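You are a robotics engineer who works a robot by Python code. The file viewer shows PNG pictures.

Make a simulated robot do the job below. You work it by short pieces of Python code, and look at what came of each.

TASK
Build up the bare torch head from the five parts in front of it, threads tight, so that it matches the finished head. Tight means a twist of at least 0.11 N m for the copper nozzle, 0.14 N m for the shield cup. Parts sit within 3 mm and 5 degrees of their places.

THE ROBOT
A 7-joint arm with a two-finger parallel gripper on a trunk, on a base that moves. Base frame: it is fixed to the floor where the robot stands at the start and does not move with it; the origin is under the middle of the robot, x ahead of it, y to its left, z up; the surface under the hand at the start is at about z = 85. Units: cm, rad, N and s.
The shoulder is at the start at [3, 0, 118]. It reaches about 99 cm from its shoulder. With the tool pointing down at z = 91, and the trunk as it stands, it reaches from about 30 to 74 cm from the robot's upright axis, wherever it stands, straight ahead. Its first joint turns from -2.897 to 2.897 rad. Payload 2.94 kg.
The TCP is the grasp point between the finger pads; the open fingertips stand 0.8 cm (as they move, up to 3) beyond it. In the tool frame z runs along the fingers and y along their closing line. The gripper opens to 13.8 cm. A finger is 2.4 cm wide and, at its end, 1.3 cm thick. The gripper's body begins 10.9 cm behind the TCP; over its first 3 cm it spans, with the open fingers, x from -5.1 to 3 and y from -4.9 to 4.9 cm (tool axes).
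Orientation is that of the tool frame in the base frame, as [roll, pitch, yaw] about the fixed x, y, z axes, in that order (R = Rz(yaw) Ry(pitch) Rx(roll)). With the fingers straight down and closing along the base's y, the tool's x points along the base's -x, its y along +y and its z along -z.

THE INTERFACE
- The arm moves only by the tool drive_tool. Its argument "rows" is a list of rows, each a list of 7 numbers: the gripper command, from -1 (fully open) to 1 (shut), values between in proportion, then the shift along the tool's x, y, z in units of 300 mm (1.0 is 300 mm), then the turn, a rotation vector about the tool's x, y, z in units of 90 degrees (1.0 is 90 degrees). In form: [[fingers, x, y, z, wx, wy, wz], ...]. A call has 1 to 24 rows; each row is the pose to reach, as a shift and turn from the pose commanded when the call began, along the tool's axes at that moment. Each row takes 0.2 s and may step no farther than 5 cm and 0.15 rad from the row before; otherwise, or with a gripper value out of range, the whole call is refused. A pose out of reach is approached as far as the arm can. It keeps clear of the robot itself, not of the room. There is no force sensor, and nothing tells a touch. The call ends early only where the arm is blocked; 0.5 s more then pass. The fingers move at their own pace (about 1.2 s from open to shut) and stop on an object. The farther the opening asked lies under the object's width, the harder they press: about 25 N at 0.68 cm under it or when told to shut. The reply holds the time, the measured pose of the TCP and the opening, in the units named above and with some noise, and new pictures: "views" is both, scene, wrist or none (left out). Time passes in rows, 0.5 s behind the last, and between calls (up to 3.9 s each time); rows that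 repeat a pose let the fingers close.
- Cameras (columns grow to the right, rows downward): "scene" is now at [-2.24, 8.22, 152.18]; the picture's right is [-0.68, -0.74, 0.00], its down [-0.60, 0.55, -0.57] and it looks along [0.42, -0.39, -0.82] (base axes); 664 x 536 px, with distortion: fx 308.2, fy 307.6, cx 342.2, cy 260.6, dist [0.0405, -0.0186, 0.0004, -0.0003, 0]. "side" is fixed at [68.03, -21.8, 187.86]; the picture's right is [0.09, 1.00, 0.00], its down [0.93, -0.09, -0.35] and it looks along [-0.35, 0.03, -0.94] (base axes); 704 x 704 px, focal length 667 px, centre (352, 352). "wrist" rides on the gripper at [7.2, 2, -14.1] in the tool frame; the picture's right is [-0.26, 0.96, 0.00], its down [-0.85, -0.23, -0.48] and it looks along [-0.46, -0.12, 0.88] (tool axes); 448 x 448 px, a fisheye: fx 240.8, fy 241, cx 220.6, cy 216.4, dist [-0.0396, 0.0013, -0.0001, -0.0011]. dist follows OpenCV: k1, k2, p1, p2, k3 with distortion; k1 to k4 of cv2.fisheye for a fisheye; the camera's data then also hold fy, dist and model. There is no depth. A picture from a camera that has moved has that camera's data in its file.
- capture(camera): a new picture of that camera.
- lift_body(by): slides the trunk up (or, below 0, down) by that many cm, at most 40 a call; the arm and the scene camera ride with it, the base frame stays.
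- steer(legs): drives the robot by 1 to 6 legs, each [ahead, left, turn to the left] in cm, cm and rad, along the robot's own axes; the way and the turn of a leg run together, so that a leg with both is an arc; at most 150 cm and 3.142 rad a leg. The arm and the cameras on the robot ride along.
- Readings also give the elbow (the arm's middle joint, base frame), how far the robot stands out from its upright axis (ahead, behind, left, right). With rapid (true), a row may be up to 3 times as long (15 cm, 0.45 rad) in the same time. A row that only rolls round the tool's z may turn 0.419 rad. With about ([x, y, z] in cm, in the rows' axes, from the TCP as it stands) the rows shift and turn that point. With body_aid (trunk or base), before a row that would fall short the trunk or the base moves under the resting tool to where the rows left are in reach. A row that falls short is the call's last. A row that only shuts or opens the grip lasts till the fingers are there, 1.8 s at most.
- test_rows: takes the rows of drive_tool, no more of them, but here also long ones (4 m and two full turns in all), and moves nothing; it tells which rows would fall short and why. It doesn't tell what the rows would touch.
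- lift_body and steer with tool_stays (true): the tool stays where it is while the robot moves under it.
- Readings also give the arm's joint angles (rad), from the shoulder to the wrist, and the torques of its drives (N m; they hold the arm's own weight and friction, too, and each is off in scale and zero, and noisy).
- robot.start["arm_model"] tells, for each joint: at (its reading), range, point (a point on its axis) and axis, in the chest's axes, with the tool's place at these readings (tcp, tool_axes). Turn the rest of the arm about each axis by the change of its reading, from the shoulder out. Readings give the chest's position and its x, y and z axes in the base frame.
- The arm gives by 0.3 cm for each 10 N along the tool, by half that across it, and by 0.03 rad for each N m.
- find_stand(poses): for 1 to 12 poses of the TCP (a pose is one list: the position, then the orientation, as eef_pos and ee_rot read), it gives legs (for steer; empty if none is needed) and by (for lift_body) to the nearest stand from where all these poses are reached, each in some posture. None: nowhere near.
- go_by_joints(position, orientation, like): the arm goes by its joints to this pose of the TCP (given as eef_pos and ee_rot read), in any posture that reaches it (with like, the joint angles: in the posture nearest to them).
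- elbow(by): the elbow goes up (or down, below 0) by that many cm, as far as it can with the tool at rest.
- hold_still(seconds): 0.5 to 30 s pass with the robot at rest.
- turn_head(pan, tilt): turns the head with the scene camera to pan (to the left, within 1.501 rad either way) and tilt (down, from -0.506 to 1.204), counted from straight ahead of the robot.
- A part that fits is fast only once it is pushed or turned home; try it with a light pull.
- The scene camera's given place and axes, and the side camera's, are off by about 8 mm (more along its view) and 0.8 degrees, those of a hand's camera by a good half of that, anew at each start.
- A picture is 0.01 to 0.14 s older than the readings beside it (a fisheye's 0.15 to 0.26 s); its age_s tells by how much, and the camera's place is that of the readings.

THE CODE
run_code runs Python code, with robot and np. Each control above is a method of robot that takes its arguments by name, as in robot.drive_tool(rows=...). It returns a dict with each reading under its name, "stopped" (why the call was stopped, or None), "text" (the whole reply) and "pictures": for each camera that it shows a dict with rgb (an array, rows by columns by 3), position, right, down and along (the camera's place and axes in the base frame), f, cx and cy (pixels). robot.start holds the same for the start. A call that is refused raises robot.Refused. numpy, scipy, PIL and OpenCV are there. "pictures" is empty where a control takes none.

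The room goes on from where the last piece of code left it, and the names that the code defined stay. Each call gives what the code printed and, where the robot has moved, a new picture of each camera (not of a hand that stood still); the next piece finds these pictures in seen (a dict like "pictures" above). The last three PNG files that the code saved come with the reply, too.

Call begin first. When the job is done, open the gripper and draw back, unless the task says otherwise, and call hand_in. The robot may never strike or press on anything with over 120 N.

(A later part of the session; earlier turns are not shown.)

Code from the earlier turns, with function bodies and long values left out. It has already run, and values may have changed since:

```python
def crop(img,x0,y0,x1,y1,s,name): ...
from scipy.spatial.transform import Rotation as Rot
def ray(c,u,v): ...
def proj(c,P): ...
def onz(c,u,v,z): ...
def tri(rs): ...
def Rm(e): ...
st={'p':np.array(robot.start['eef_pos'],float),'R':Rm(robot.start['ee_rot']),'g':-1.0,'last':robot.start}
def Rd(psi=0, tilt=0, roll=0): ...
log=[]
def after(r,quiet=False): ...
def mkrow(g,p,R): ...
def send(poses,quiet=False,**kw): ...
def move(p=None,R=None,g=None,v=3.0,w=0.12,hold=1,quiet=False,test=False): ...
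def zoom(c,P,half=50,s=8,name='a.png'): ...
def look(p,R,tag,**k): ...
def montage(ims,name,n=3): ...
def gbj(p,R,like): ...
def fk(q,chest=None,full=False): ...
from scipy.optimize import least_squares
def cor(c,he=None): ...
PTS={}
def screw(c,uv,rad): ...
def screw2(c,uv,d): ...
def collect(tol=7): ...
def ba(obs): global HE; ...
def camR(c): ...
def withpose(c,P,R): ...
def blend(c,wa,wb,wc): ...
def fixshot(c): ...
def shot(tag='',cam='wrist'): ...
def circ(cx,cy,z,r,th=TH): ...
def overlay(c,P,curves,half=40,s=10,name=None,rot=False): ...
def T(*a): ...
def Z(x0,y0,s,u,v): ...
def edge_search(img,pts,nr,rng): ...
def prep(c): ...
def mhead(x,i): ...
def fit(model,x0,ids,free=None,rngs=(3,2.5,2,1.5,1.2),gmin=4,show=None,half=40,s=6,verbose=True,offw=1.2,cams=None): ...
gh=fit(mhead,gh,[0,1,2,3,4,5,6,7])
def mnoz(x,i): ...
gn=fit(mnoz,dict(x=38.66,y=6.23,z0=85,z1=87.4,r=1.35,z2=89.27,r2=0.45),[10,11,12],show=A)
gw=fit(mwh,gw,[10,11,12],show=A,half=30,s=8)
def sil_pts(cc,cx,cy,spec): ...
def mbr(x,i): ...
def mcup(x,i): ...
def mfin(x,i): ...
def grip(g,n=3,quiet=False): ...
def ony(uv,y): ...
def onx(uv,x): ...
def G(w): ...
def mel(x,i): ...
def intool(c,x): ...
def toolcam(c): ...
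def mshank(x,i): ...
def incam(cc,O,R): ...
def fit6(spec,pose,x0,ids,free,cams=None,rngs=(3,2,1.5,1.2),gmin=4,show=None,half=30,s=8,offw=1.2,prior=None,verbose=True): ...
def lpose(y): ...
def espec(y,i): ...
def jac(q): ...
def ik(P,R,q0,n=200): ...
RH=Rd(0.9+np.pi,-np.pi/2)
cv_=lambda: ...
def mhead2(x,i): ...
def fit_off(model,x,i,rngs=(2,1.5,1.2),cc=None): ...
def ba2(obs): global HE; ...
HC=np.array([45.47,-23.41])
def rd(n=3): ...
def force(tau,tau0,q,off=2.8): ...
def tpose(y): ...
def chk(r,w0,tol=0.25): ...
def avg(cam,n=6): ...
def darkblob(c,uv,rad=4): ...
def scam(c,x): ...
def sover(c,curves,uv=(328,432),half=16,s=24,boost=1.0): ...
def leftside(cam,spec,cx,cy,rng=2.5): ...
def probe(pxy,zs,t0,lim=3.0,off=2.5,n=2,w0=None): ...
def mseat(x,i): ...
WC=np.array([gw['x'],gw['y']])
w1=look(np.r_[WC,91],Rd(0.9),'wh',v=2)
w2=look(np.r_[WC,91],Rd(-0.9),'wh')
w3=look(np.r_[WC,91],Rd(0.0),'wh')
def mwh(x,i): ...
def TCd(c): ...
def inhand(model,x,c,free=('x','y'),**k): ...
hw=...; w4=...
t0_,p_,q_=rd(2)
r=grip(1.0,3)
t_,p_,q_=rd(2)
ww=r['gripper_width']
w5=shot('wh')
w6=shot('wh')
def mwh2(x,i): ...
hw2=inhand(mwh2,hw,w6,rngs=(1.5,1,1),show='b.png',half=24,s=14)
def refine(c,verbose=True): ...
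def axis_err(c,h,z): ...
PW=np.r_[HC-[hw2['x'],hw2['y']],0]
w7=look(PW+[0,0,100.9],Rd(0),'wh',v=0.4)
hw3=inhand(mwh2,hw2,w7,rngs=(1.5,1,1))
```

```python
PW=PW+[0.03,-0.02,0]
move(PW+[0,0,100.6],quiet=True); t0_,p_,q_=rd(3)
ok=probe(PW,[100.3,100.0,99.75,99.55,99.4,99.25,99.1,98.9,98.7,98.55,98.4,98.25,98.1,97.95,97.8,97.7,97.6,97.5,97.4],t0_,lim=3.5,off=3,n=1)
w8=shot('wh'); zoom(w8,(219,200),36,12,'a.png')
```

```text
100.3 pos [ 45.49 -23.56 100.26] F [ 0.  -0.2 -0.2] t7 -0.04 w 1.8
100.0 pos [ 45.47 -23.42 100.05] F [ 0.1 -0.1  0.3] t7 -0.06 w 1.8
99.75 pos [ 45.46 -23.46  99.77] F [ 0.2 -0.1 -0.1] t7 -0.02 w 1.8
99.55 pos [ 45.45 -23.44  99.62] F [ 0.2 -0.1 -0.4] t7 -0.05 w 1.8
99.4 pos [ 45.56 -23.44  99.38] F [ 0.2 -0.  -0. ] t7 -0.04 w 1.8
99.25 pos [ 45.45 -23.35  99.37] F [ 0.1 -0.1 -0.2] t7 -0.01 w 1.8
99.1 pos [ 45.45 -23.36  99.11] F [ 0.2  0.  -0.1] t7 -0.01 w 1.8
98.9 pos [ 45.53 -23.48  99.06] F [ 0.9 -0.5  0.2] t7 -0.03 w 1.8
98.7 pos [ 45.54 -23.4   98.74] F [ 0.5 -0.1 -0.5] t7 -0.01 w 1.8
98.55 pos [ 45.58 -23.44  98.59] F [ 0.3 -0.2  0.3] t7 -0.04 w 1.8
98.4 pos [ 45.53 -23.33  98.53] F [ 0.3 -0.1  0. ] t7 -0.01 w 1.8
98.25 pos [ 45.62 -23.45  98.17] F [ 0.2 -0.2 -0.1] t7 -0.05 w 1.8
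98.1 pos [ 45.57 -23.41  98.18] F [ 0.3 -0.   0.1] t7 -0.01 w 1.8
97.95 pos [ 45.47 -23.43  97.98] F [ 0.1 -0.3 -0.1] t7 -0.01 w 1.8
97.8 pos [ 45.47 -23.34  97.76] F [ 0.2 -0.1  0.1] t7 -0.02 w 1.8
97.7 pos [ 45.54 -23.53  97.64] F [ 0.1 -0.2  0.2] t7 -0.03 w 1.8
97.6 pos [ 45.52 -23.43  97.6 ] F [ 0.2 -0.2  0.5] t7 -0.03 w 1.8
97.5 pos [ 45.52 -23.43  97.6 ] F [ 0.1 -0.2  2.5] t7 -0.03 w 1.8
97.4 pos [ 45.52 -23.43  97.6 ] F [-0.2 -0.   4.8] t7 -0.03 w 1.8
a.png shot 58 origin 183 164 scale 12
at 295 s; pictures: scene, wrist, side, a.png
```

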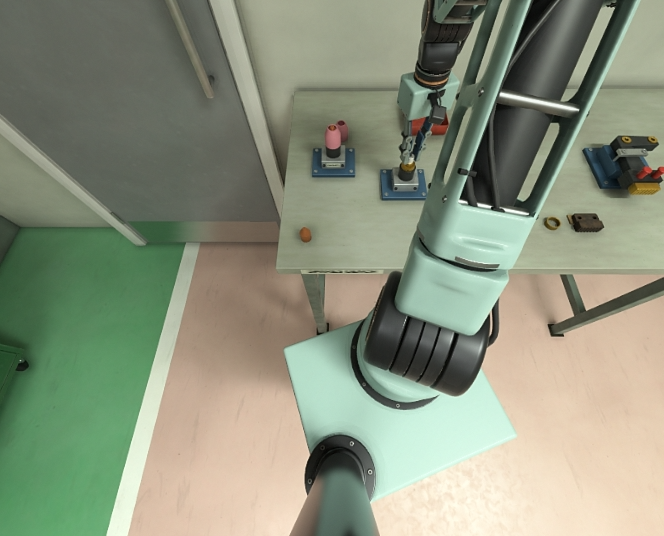

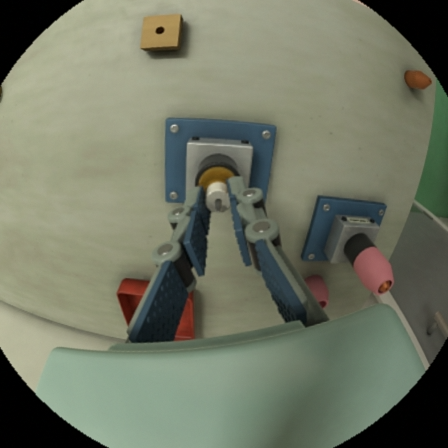

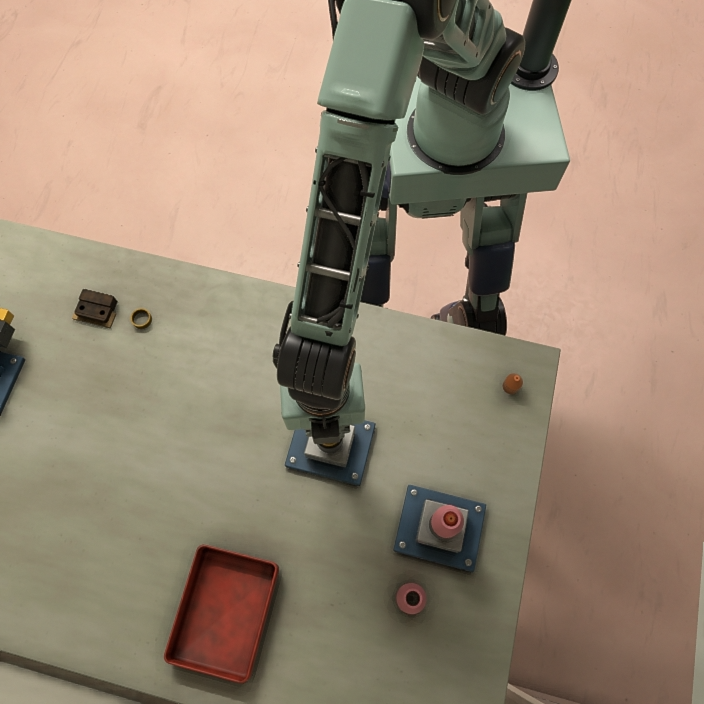

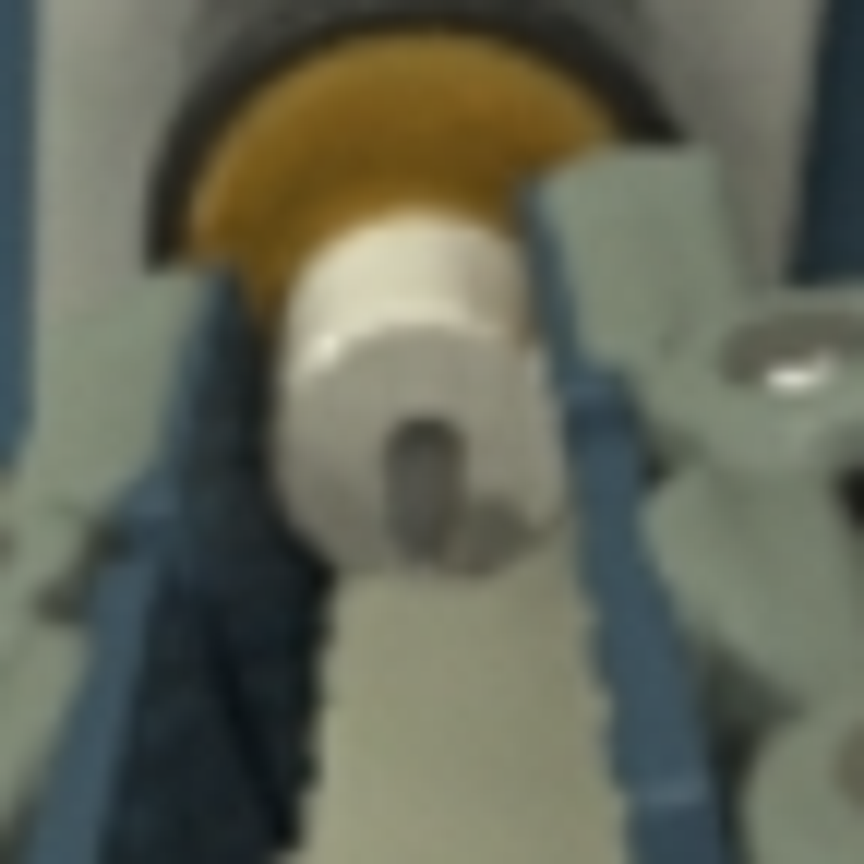

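```python
probe(PW,[97.28],t0_,lim=12,off=3,n=2)
probe(PW,[97.5,97.62,97.72],t0_,lim=12,off=3,n=2)
probe(PW,[97.55],t0_,lim=12,off=3,n=1)
grip(G(2.3),2); grip(G(4.5),3)
move(PW+[0,0,101],v=0.8,quiet=True); w9=look(PW+[0,0,102],Rd(0),'wh')
w10=look([48,-24.3,100.5],Rd(0.5,0.55),'wh')
def mw(x,i): return [('c',x['z1'],0.94,'full'),('c',gh['zk'],gh['r2'],'near'),('s',gh['zk']-2.5,gh['r3'],gh['zk'],gh['r3']),('c',x['z1']-1.58,0.94,'near')]
for c_ in (w10,): fit(mw,dict(x=HC[0],y=HC[1],z1=95.9),[c_['id']],free=['z1'],offw=0.01,show='a.png',half=40,s=10,rngs=(2,1.5,1))
zoom(w10,proj(cor(w10),np.r_[HC,95])[0],40,11,'b.png')
```

```text
97.28 pos [ 45.52 -23.43  97.6 ] F [-0.2  0.   7.2] t7 -0.015 w 1.8
97.5 pos [ 45.52 -23.43  97.6 ] F [ 0.4 -0.1  3. ] t7 -0.055 w 1.8
97.62 pos [ 45.52 -23.42  97.6 ] F [ 0.2 -0.1  0.3] t7 -0.04 w 1.8
97.72 pos [ 45.43  -23.415  97.68 ] F [ 0.2 -0.2  0.1] t7 -0.045 w 1.8
97.55 pos [ 45.54 -23.37  97.57] F [ 0.2 -0.2  0.7] t7 -0.01 w 1.8
t 302.6 pos [ 45.54 -23.36  97.52] err [ 0.025  0.112 -0.03 ] rerr [ 0.    -0.001 -0.005] w 2.28 q [ 0.702  0.552  0.253  1.819 -0.185  0.796 -0.353]
t 303.8 pos [ 45.54 -23.36  97.53] err [ 0.025  0.112 -0.02 ] rerr [ 0.    -0.001 -0.005] w 4.49 q [ 0.702  0.552  0.253  1.817 -0.185  0.796 -0.353]
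t 306.0 pos [ 45.42 -23.35 102.05] err [-0.095  0.122  0.05 ] rerr [ 0.    -0.001 -0.005] w 4.49 q [ 0.716  0.476  0.267  1.787 -0.155  0.899 -0.377]
t 308.5 pos [ 48.06 -24.37 100.47] err [ 0.06 -0.07 -0.03] rerr [-0.003  0.002 -0.001] w 4.49 q [ 1.367  0.616  0.763  1.955  0.204  0.532 -1.412]
{'x': 45.47, 'y': -23.41, 'z1': 95.838} rms 0.27 off [[0.1, -1.0]]
b.png shot 60 origin 187 93 scale 11
at 309 s; pictures: scene, wrist, side, a.png, b.png
```

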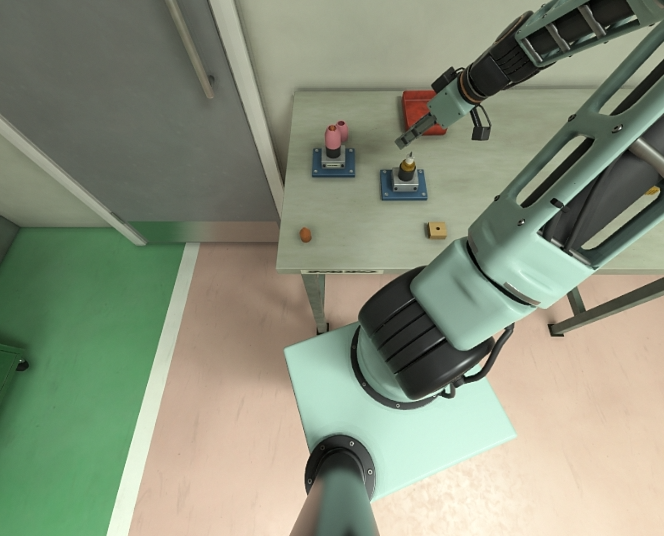

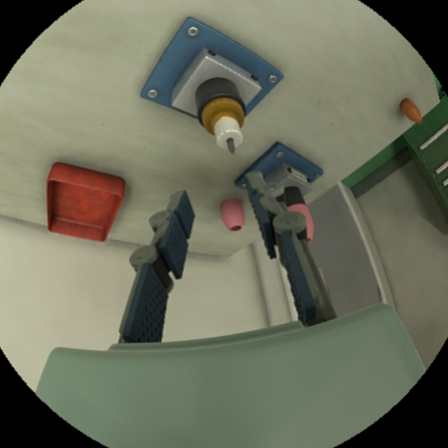

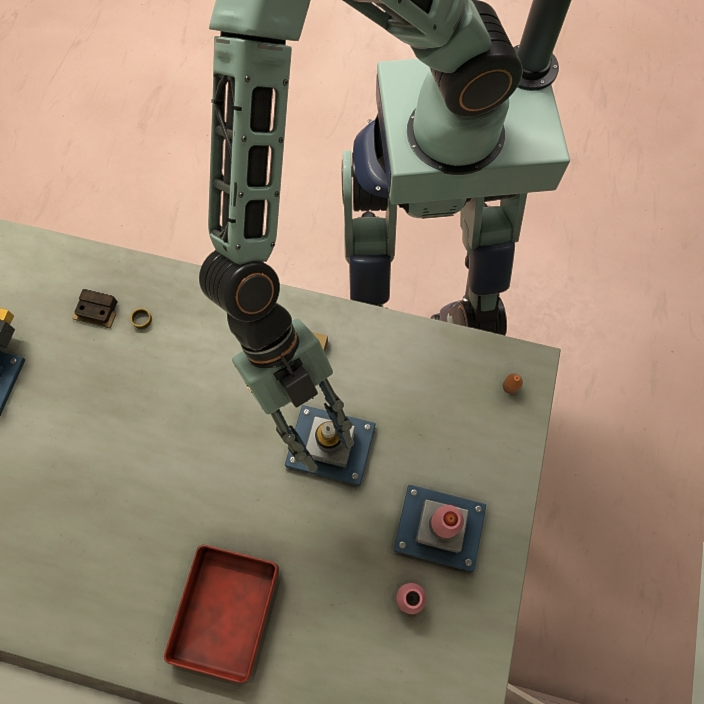

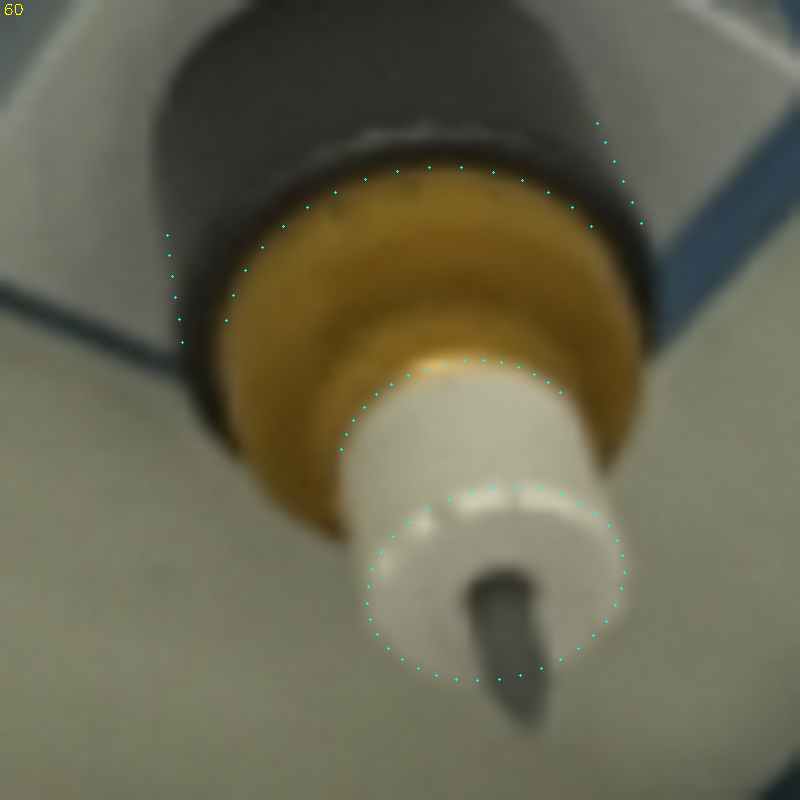

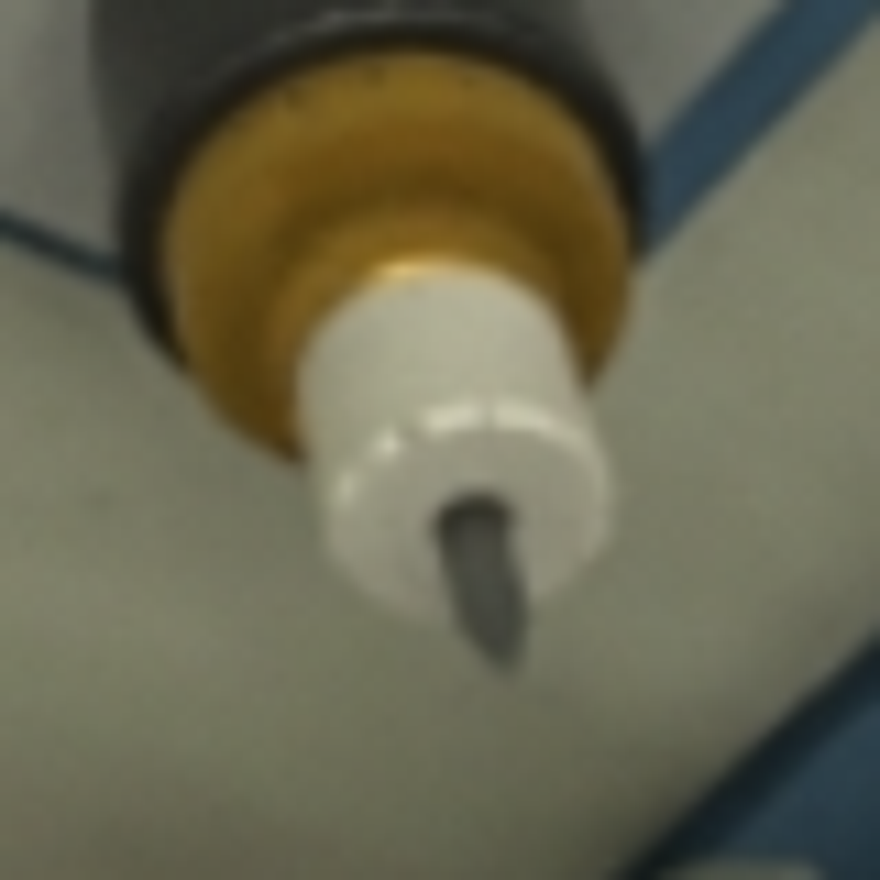

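```python
for L in log:
    if 224<L[2]['clock']<230: print(L[2]['clock'],L[0][2].round(2),L[2]['eef_pos'],L[2]['gripper_width'],L[2]['joint torques'])
move([47,-22,104],Rd(0.3,0.2),g=G(6),quiet=True)
NC=np.array([gn['x'],gn['y']])
move([40,0,104],Rd(0),quiet=True); move(np.r_[NC,100],Rd(0),quiet=True)
n1=look(np.r_[NC,93],Rd(0.9),'noz',v=2); n2=look(np.r_[NC,93],Rd(-0.9),'noz'); n3=look(np.r_[NC,93],Rd(0.0),'noz')
def mnoz2(x,i):
    return [('c',x['z0'],x['r'],'near'),('s',x['z0'],x['r'],x['z1'],x['r']),('c',x['z1'],x['r'],'sides'),('c',x['z2'],0.14,'full')]
gn2=fit(mnoz2,gn,[n1['id'],n2['id'],n3['id']],free=['x','y','z0','z2','r'],show='a.png',half=30,s=8,rngs=(1.5,1.2,1))
```

```text
224.3 95.3 [44.03, -25.49, 95.57] 1.23 [-1.11, -19.21, 3.11, -2.7, 0.1, 0.39, -0.06]
224.8 95.3 [44.03, -25.49, 95.57] 1.23 [-0.96, -19.14, 3.21, -2.6, 0.16, 0.43, -0.03]
225.3 95.2 [44.03, -25.49, 95.56] 1.23 [-1.02, -17.96, 2.25, -2.42, -0.18, -0.16, -0.05]
225.8 95.2 [44.03, -25.49, 95.56] 1.23 [-1.34, -18.46, 2.56, -2.57, -0.14, -0.14, -0.01]
226.3 95.2 [44.03, -25.49, 95.56] 1.23 [-1.38, -18.22, 2.41, -2.51, -0.15, -0.14, -0.03]
227.0 95.58 [44.03, -25.45, 95.58] 1.23 [-0.57, -21.88, 4.57, -2.85, 0.89, 2.1, -0.03]
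227.5 95.58 [44.03, -25.45, 95.58] 1.23 [-0.54, -22.34, 5.39, -2.86, 1.17, 2.53, 0.0]
228.0 95.58 [44.03, -25.45, 95.58] 1.23 [-0.47, -22.7, 5.68, -3.23, 1.34, 2.68, 0.0]
228.9 95.58 [43.9, -25.27, 95.66] 1.55 [-0.54, -20.68, 4.63, -2.72, 0.8, 1.6, -0.11]
229.7 95.58 [43.89, -25.28, 95.65] 2.38 [-0.92, -21.16, 4.66, -2.79, 0.83, 1.6, -0.05]
t 315.7 pos [38.59  6.32 92.9 ] err [-0.047  0.059 -0.1  ] rerr [-0.    -0.003 -0.001] w 5.99 q [ 0.354  0.471  0.597  2.269 -0.525  0.532 -0.246]
t 319.9 pos [38.62  6.15 92.87] err [-0.017 -0.111 -0.13 ] rerr [-0.002  0.001  0.002] w 5.99 q [-0.03   0.405  0.159  2.269 -0.136  0.476  1.197]
t 322.5 pos [38.71  6.18 93.  ] err [ 0.073 -0.081  0.   ] rerr [ 0.001 -0.002  0.003] w 5.99 q [ 0.154  0.424  0.368  2.269 -0.321  0.492  0.464]
{'x': 38.693, 'y': 6.238, 'z0': 85.027, 'z1': 87.45, 'r': 1.344, 'z2': 89.336, 'r2': 0.453} rms 0.26 off [[0.4, 0.1], [-0.1, 0.4], [-0.1, 0.3]]
at 323 s; pictures: scene, wrist, side, a.png
```

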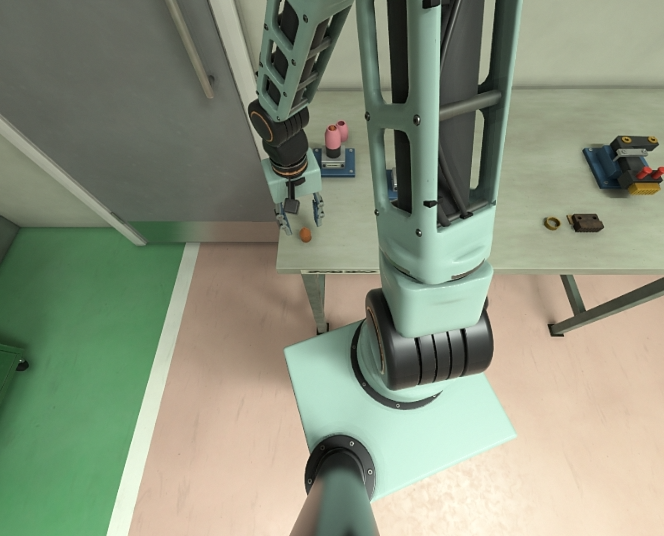

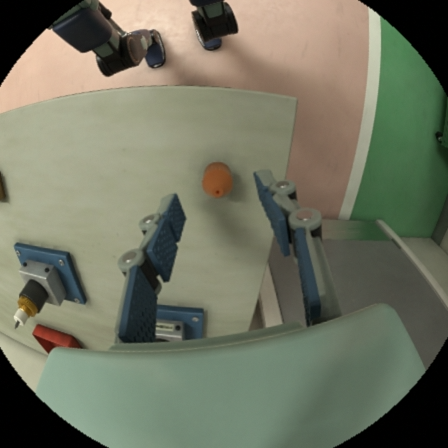

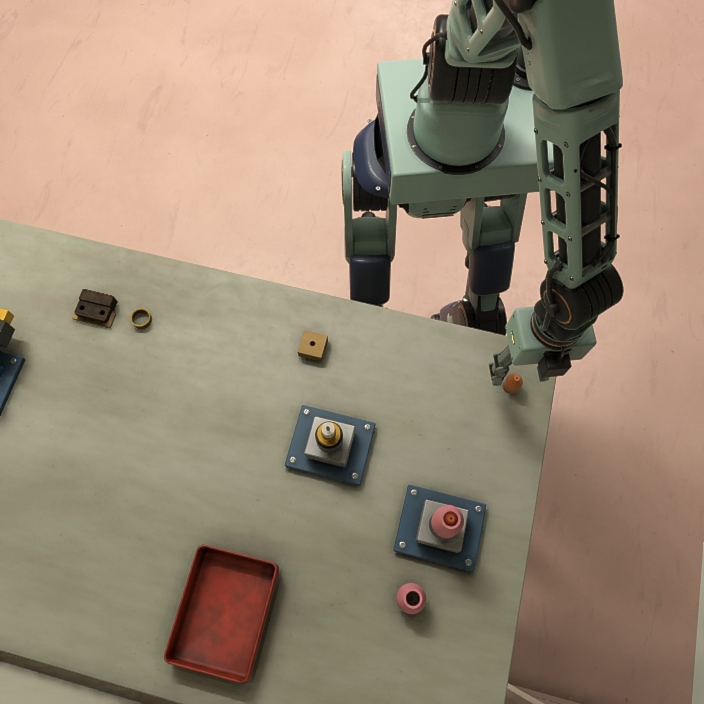

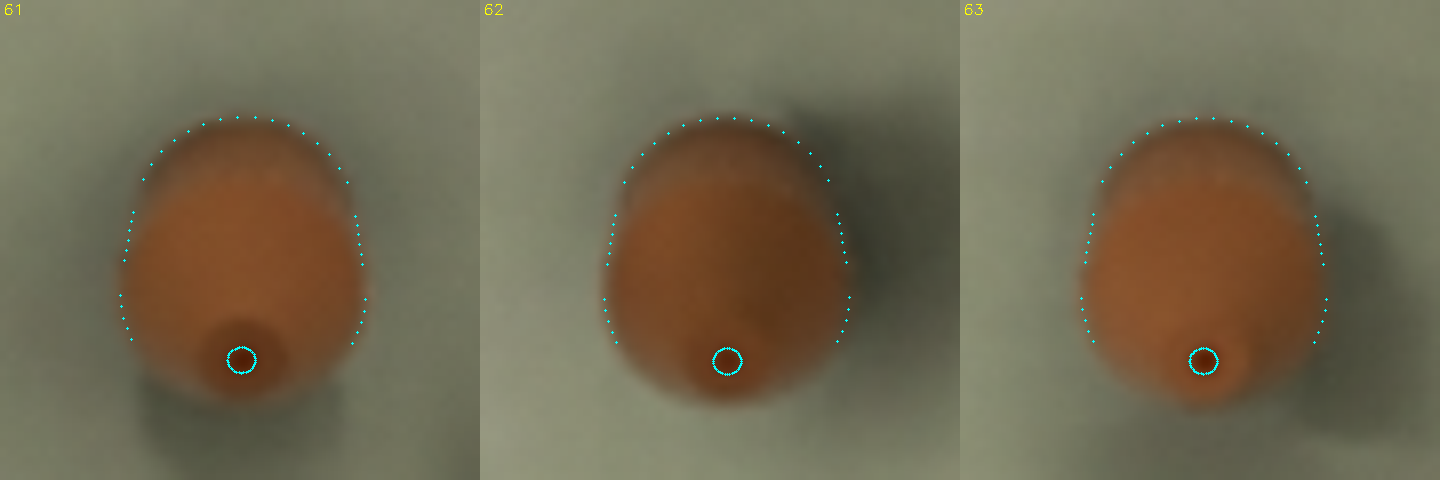

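```python
move(np.r_[NC,104],quiet=True); move(PW+[0,0,104],g=G(3.6),quiet=True); move(PW+[0,0,99.5],v=1.5,quiet=True); move(PW+[0,0,97.62],v=0.6,hold=2)
t0_,p_,q_=rd(3)
grip(G(2.3),2,True); grip(G(1.9),2,True); grip(1.0,3)
probe(PW,[97.62,97.4,97.15,96.9],t0_,lim=17,off=3,n=1)
probe(PW,[97.3,97.6,97.7,97.8],t0_,lim=20,off=3,n=2)
```

```text
t 329.2 pos [ 45.55 -23.56  97.62] err [ 0.035 -0.088  0.   ] rerr [-0.001 -0.005  0.002] w 3.65 q [ 0.693  0.548  0.239  1.82  -0.173  0.789 -0.368]
t 333.1 pos [ 45.55 -23.55  97.63] err [ 0.035 -0.078  0.01 ] rerr [-0.001 -0.005  0.002] w 1.83 q [ 0.693  0.548  0.239  1.822 -0.173  0.789 -0.368]
97.62 pos [ 45.55 -23.55  97.63] F [-0.2  0.1 -0.1] t7 -0.04 w 1.83
97.4 pos [ 45.55 -23.56  97.63] F [-0.3  0.   4.7] t7 -0.04 w 1.83
97.15 pos [ 45.55 -23.55  97.62] F [-1.2  0.7 11.5] t7 -0.04 w 1.83
96.9 pos [ 45.55 -23.55  97.58] F [-1.7  1.  15.3] t7 -0.04 w 1.83
97.3 pos [ 45.56 -23.55  97.58] F [-0.7  0.5  6.2] t7 -0.035 w 1.83
97.6 pos [ 45.56 -23.56  97.58] F [-0.1 -0.   0. ] t7 -0.045 w 1.83
97.7 pos [ 45.44  -23.33   97.745] F [0.  0.  0.1] t7 -0.025 w 1.83
97.8 pos [ 45.53  -23.46   97.855] F [-0.1 -0.1 -0.1] t7 -0.025 w 1.83
at 344 s; pictures: scene, wrist, side
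```

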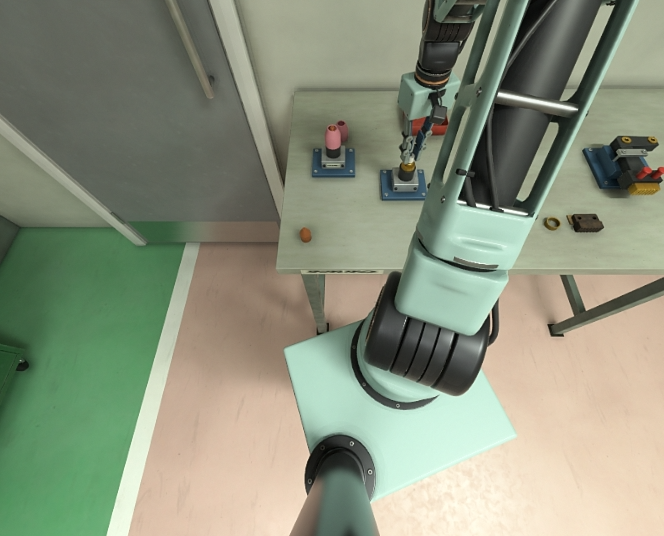

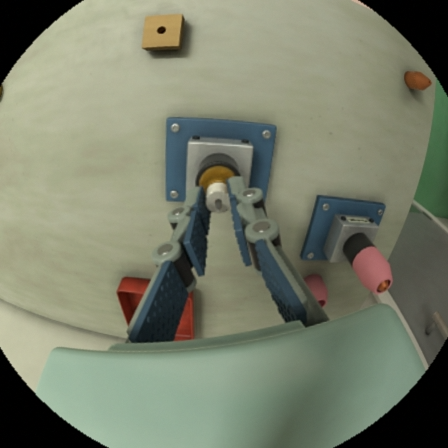

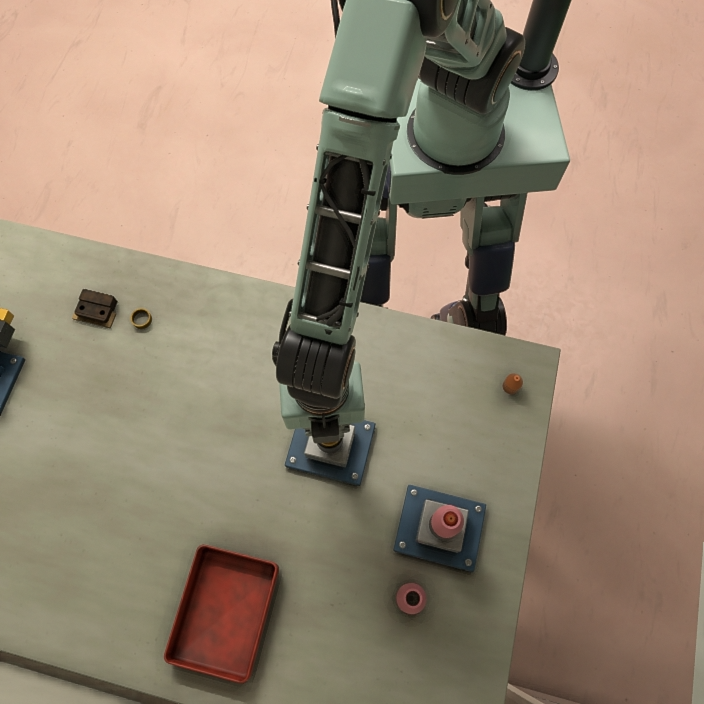

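```python
probe(PW,[97.6,97.48],t0_,lim=20,off=3,n=1)
grip(G(2.3),2,True); grip(G(4.4),3,True)
move(PW+[0,0,102],v=0.8,quiet=True); w9=look(PW+[0,0,104],Rd(0),'wh')
move(np.r_[NC,104],quiet=True); move([38.69,6.2,94],quiet=True)
n4=look([38.69,6.2,88.6],Rd(0),'noz',v=0.8)
def rel(x,zt): return {k:(v-zt if k in('z0','z1','z2') else v) for k,v in x.items()}
hn=inhand(mnoz2,rel(gn2,88.6)|dict(x=0,y=0.05),n4,rngs=(2,1.5,1),show='b.png',half=34,s=10)
zoom(w9,proj(cor(w9),np.r_[HC,95])[0],30,12,'a.png')
```

```text
97.6 pos [ 45.65 -23.51  97.67] F [ 0.  -0.2 -0.3] t7 -0.03 w 1.83
97.48 pos [ 45.66 -23.51  97.62] F [-0.5  0.1  3.4] t7 -0.03 w 1.83
t 351.0 pos [ 45.69 -23.45 103.9 ] err [ 0.175  0.022 -0.1  ] rerr [-0.001 -0.001  0.003] w 4.39 q [ 0.726  0.456  0.283  1.763 -0.152  0.946 -0.386]
t 357.3 pos [38.67  6.16 88.58] err [-0.02 -0.04 -0.02] rerr [-0.001 -0.001  0.003] w 4.39 q [ 0.091  0.545  0.291  2.265 -0.41   0.379  0.543]
{'x': 0.078, 'y': 0.055, 'z0': -3.573, 'z1': -1.15, 'r': 1.344, 'z2': 0.736, 'r2': 0.453} rms 0.37 off [[0.0, 0.0]]
a.png shot 64 origin 188 140 scale 12
at 358 s; pictures: scene, wrist, side, b.png, a.png
```

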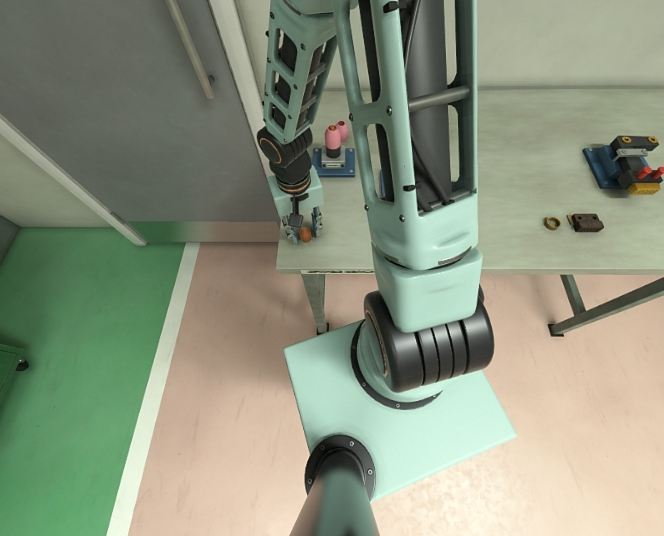

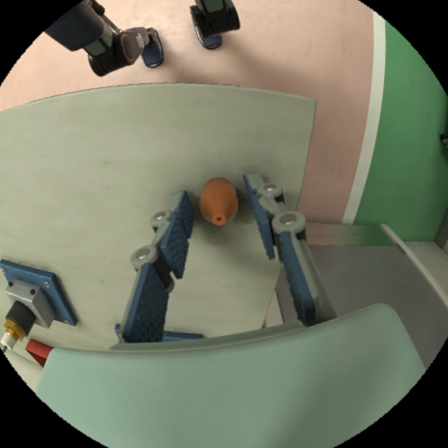

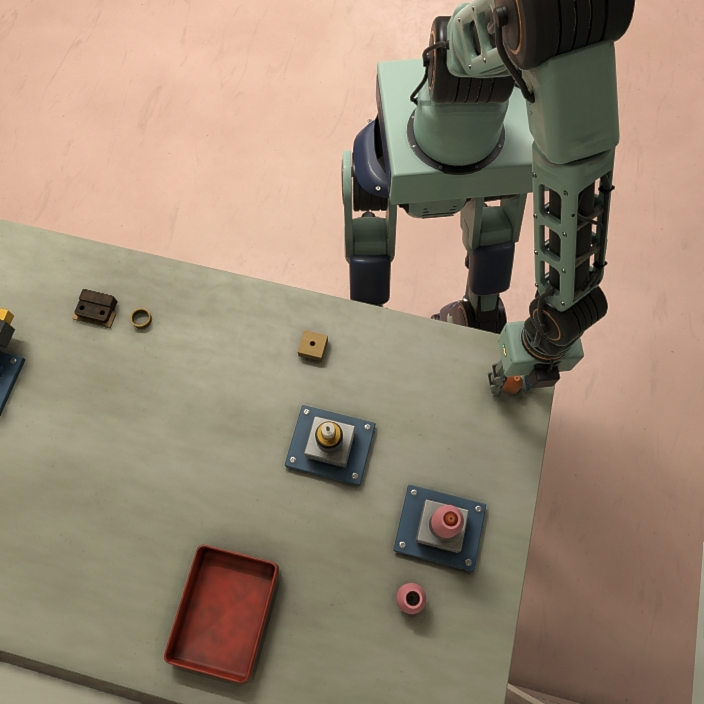

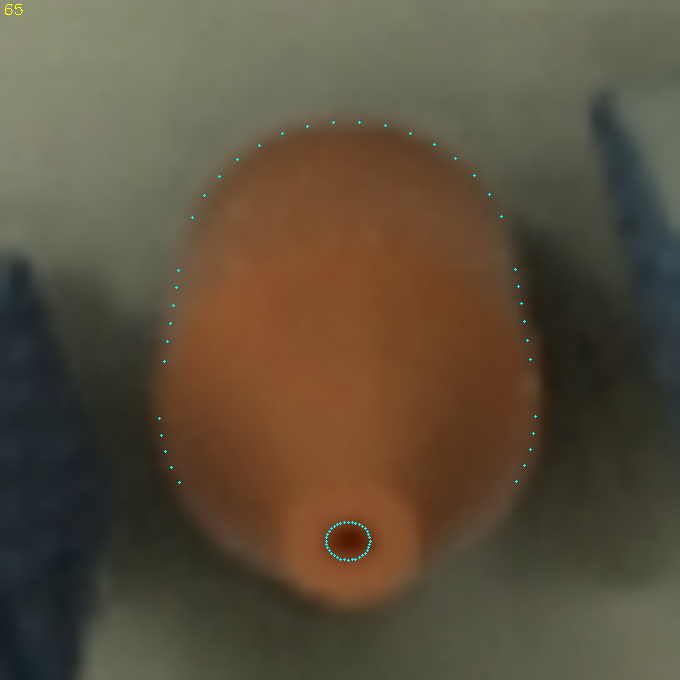

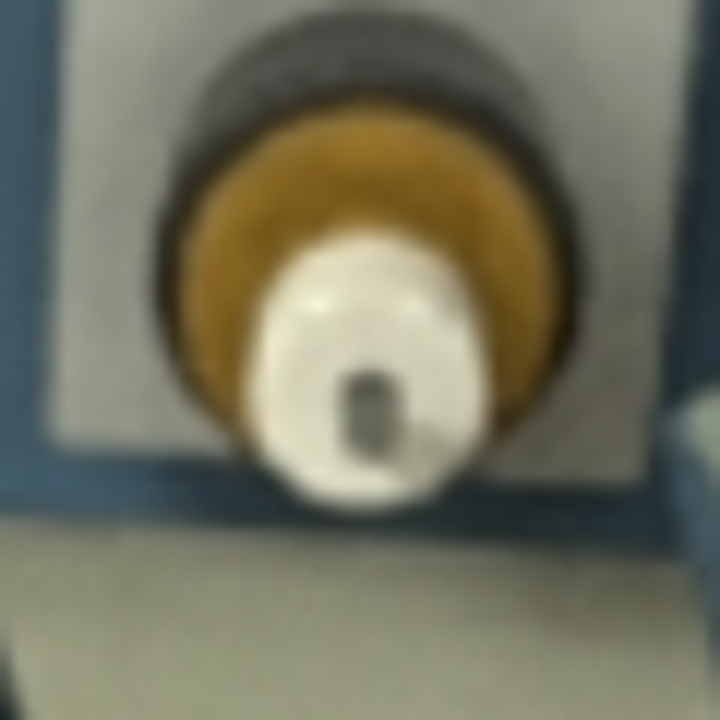

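```python
n4=look(st['p']+[0.06,0,0],Rd(0),'noz'); hn=inhand(mnoz2,hn|dict(x=0,y=0.05),n4,rngs=(2,1.5,1))
t0_,p_,q_=rd(1)
grip(G(3.2),2,True); grip(G(2.75),2); grip(G(2.35),2); r=grip(1.0,3); t_,p_,q_=rd(1); print(force(t_,t0_,q_)); wn=r['gripper_width']
chk(move(st['p']+[0,0,1.5],v=0.4),wn); n5=shot('noz')
def mnoz3(x,i): return [('c',x['z0'],x['r'],np.linspace(-1.0,0.6,12)),('c',x['z2'],0.14,'full'),('c',x['z2'],0.45,'far')]
hn2=inhand(mnoz3,hn,n5,rngs=(1.5,1,1))
chk(move([38,-8,90.5],v=1.5,quiet=True),wn); chk(move([42,-14,102],v=1.5,quiet=True),wn)
def PT(h,R,z,c=None):
    c=HC if c is None else c
    return np.r_[c-(R@np.array([-h['x'],h['y'],0]))[:2],z]
chk(move(PT(hn2,Rd(0),102),v=1.2,quiet=True),wn)
n6=look(PT(hn2,Rd(0),101.4),Rd(0),'noz',v=0.4); hn3=inhand(mnoz3,hn2,n6,rngs=(1.5,1,1),show='b.png',half=34,s=10); e_=axis_err(n6,hn3,3.6)
overlay(n6,np.r_[HC,97],cv_()[2:],40,11,'a.png')
```

```text
t 358.5 pos [38.84  6.18 88.62] err [ 0.09 -0.02  0.02] rerr [-0.001 -0.001  0.003] w 4.39 q [ 0.093  0.545  0.291  2.264 -0.41   0.38   0.541]
{'x': -0.015, 'y': 0.113, 'z0': -3.573, 'z1': -1.15, 'r': 1.344, 'z2': 0.736, 'r2': 0.453} rms 0.32 off [[-0.0, 0.0]]
t 361.1 pos [38.84  6.19 88.62] err [ 0.09 -0.01  0.02] rerr [-0.001 -0.001  0.003] w 2.8 q [ 0.091  0.545  0.291  2.264 -0.41   0.38   0.541]
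t 361.9 pos [38.84  6.19 88.62] err [ 0.09 -0.01  0.02] rerr [-0.001 -0.001  0.003] w 2.7 q [ 0.091  0.545  0.291  2.264 -0.41   0.38   0.541]
t 362.9 pos [38.84  6.19 88.62] err [ 0.09 -0.01  0.02] rerr [-0.001 -0.001  0.003] w 2.7 q [ 0.091  0.545  0.291  2.264 -0.41   0.38   0.541]
[-0.101  0.01   0.195]
t 364.5 pos [38.85  6.06 90.11] err [ 0.1  -0.14  0.01] rerr [-0.001 -0.001  0.003] w 2.7 q [ 0.117  0.504  0.323  2.265 -0.382  0.421  0.517]
{'x': -0.022, 'y': 0.047, 'z0': -3.573, 'z1': -1.15, 'r': 1.344, 'z2': 0.736, 'r2': 0.453} rms 0.29 off [[-0.0, -0.0]]
t 372.7 pos [ 45.45 -23.48 101.42] err [-0.042 -0.023  0.02 ] rerr [-0.001 -0.001  0.003] w 2.7 q [ 0.84   0.51   0.429  1.792 -0.262  0.897 -0.295]
{'x': -0.029, 'y': 0.045, 'z0': -3.573, 'z1': -1.15, 'r': 1.344, 'z2': 0.736, 'r2': 0.453} rms 0.26 off [[-0.0, -0.0]]
screws ['h0', 'h1', 'h2', 'f0'] res [-0.   0.1 -0.1  0.   0.1 -0.   0.1 -0. ] d [ 0.019  0.03  -0.011]
part at [ 45.454 -23.36   97.78 ] off [-0.016  0.05 ] tilt [0. 0.]
at 373 s; pictures: scene, wrist, side, b.png, a.png
```

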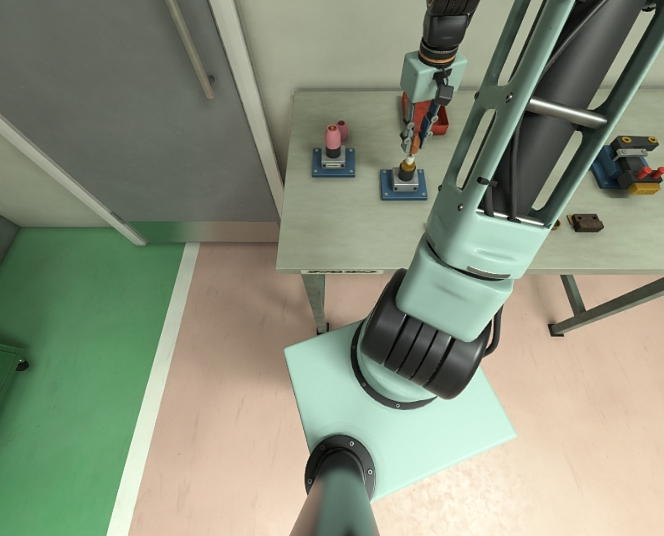

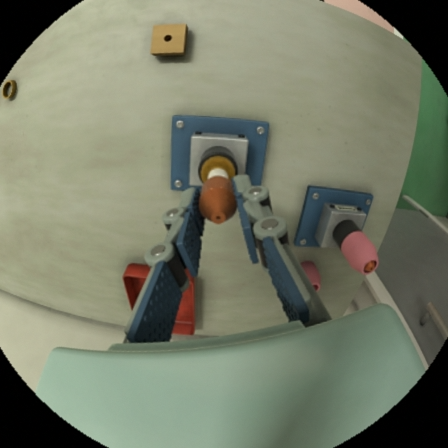

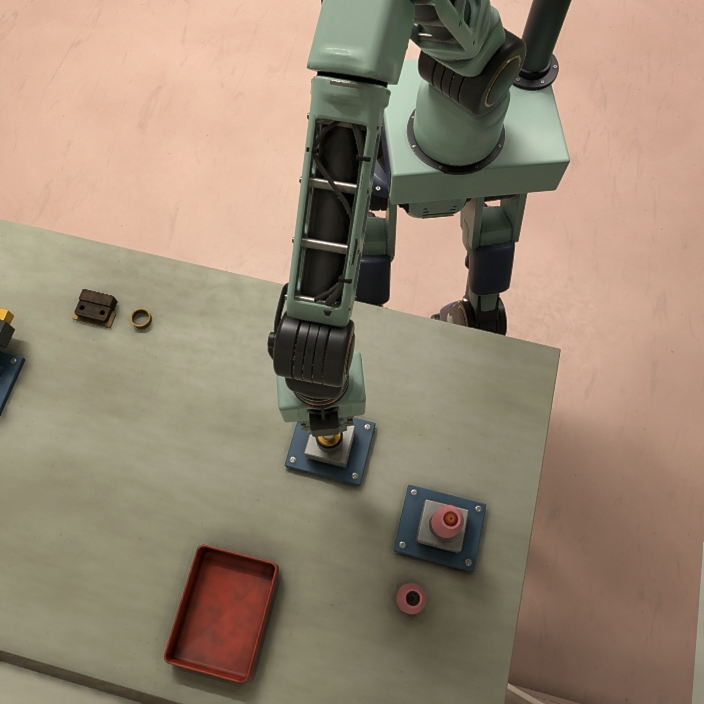

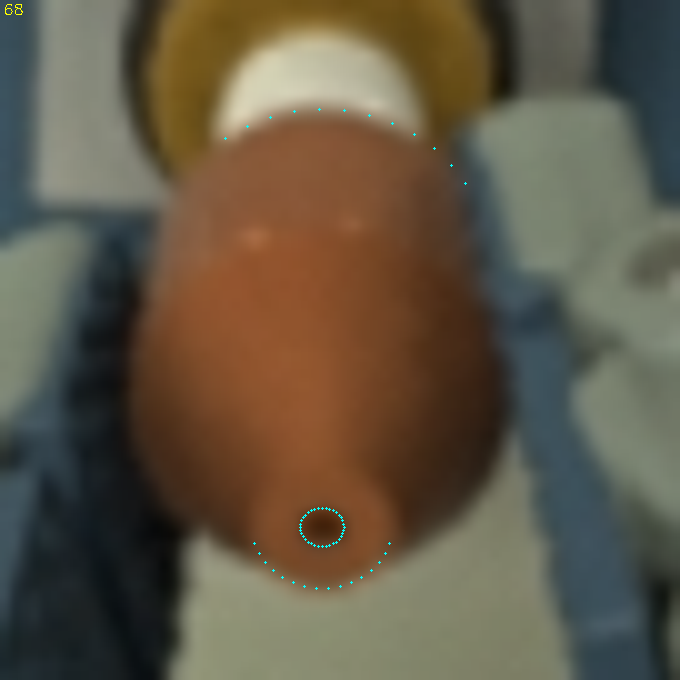

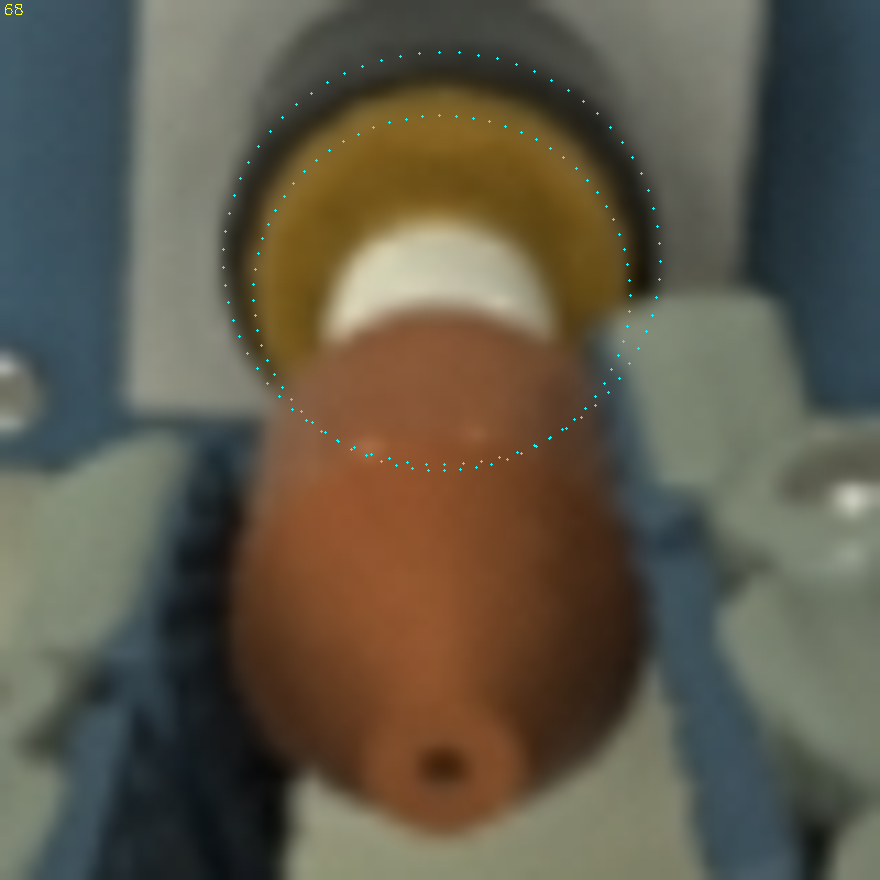

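```python
def spin(h,psi1,z1,dpsi=0.2,g=None,hold=1,c=None,quiet=True):
    psi0=st['psi']; z0=st['p'][2]; n=int(max(1,np.ceil(abs(psi1-psi0)/dpsi))); g=st['g'] if g is None else g
    poses=[]
    for k in range(1,n+1):
        ps=psi0+(psi1-psi0)*k/n; R=Rd(ps); poses.append((g,PT(h,R,z0+(z1-z0)*k/n,c),R))
    poses+=[poses[-1]]*hold
    m=max(1,min(22,int(2.8/dpsi)))
    for i in range(0,len(poses),m):
        r=send(poses[i:i+m],quiet=True)
        if r['stopped']: break
    st['psi']=psi1
    return r
st['psi']=0.0
hn=hn3|dict(x=-0.025,y=0.046)
chk(move(PT(hn,Rd(0),100.3),v=0.4,quiet=True),wn)
FREE={}
for ps in (-1.5,-3.0,-1.5,0,1.0,2.0,1.6):
    chk(spin(hn,ps,100.3,0.14),wn); t_,p_,q_=rd(3); c_=shot('noz'); print('psi',ps,'q',q_,'tau',t_); axis_err(c_,hn,3.6)
```

```text
psi -1.5 q [ 0.571  0.492  0.082  1.803 -0.049  0.848  1.031] tau [ -0.937 -17.443   1.417  -6.973  -0.023   0.083  -0.037]
screws ['h1', 'h3', 'f0', 'f2'] res [ 0.  -0.1  0.1  0.2 -0.   0.  -0.1 -0.1] d [-0.02   0.011 -0.026]
part at [ 45.444 -23.387  96.641] off [-0.026  0.023] tilt [0.001 0.001]
psi -3.0 q [ 0.304  0.501 -0.255  1.806  0.164  0.853  2.361] tau [ -1.1   -17.31   -0.247  -6.887  -0.02    0.01   -0.01 ]
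screws ['h1', 'h2', 'h3', 'f0', 'f2'] res [-0.1  0.   0.1 -0.   0.  -0.1  0.1 -0.  -0.3  0.1] d [0.042 0.048 0.018]
part at [ 45.452 -23.298  96.679] off [-0.018  0.112] tilt [0.002 0.   ]
psi -1.5 q [ 0.567  0.49   0.08   1.81  -0.052  0.841  1.04 ] tau [ -0.94  -17.523   1.277  -7.007  -0.01    0.053  -0.003]
screws ['h1', 'h3', 'f0', 'f2'] res [ 0.  -0.   0.   0.1  0.   0.  -0.1 -0. ] d [ 0.022 -0.033 -0.024]
part at [ 45.436 -23.357  96.654] off [-0.034  0.053] tilt [ 0.002 -0.002]
psi 0 q [ 0.827  0.527  0.415  1.801 -0.272  0.869 -0.283] tau [ -1.02  -17.367   2.977  -6.88   -0.037   0.097  -0.003]
screws ['h0', 'h1', 'h2', 'f0'] res [-0.  -0.   0.   0.1  0.   0.  -0.1 -0.1] d [-0.01  -0.013 -0.07 ]
part at [ 45.472 -23.469  96.662] off [ 0.002 -0.059] tilt [-0.001 -0.001]
psi 1.0 q [ 1.004  0.579  0.654  1.803 -0.442  0.906 -1.15 ] tau [ -0.94  -16.623   4.543  -6.53   -0.013   0.07   -0.007]
screws ['h0', 'h1', 'h2', 'f0'] res [-0.1 -0.   0.   0.1 -0.  -0.   0.1 -0.1] d [0.073 0.006 0.026]
part at [ 45.507 -23.408  96.693] off [0.037 0.002] tilt [ 0.001 -0.002]
psi 2.0 q [ 1.143  0.658  0.86   1.805 -0.604  0.962 -2.021] tau [ -0.883 -16.34    5.88   -6.253  -0.047   0.057  -0.01 ]
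screws ['h0', 'h2', 'h3', 'f0', 'f2'] res [-0.1  0.1 -0.1 -0.1  0.1 -0.1 -0.  -0.1  0.1  0.3] d [ 0.068  0.008 -0.068]
part at [ 45.569 -23.37   96.628] off [0.099 0.04 ] tilt [ 0.002 -0.002]
psi 1.6 q [ 1.098  0.63   0.794  1.803 -0.55   0.942 -1.669] tau [ -1.003 -16.4     5.397  -6.357  -0.033   0.083  -0.037]
screws ['h0', 'h2', 'f2'] res [-0.1  0.1 -0.  -0.1  0.3  0. ] d [ 0.055 -0.008 -0.07 ]
part at [ 45.539 -23.389  96.626] off [0.069 0.021] tilt [-0.    -0.003]
at 400 s; pictures: scene, wrist, side
```

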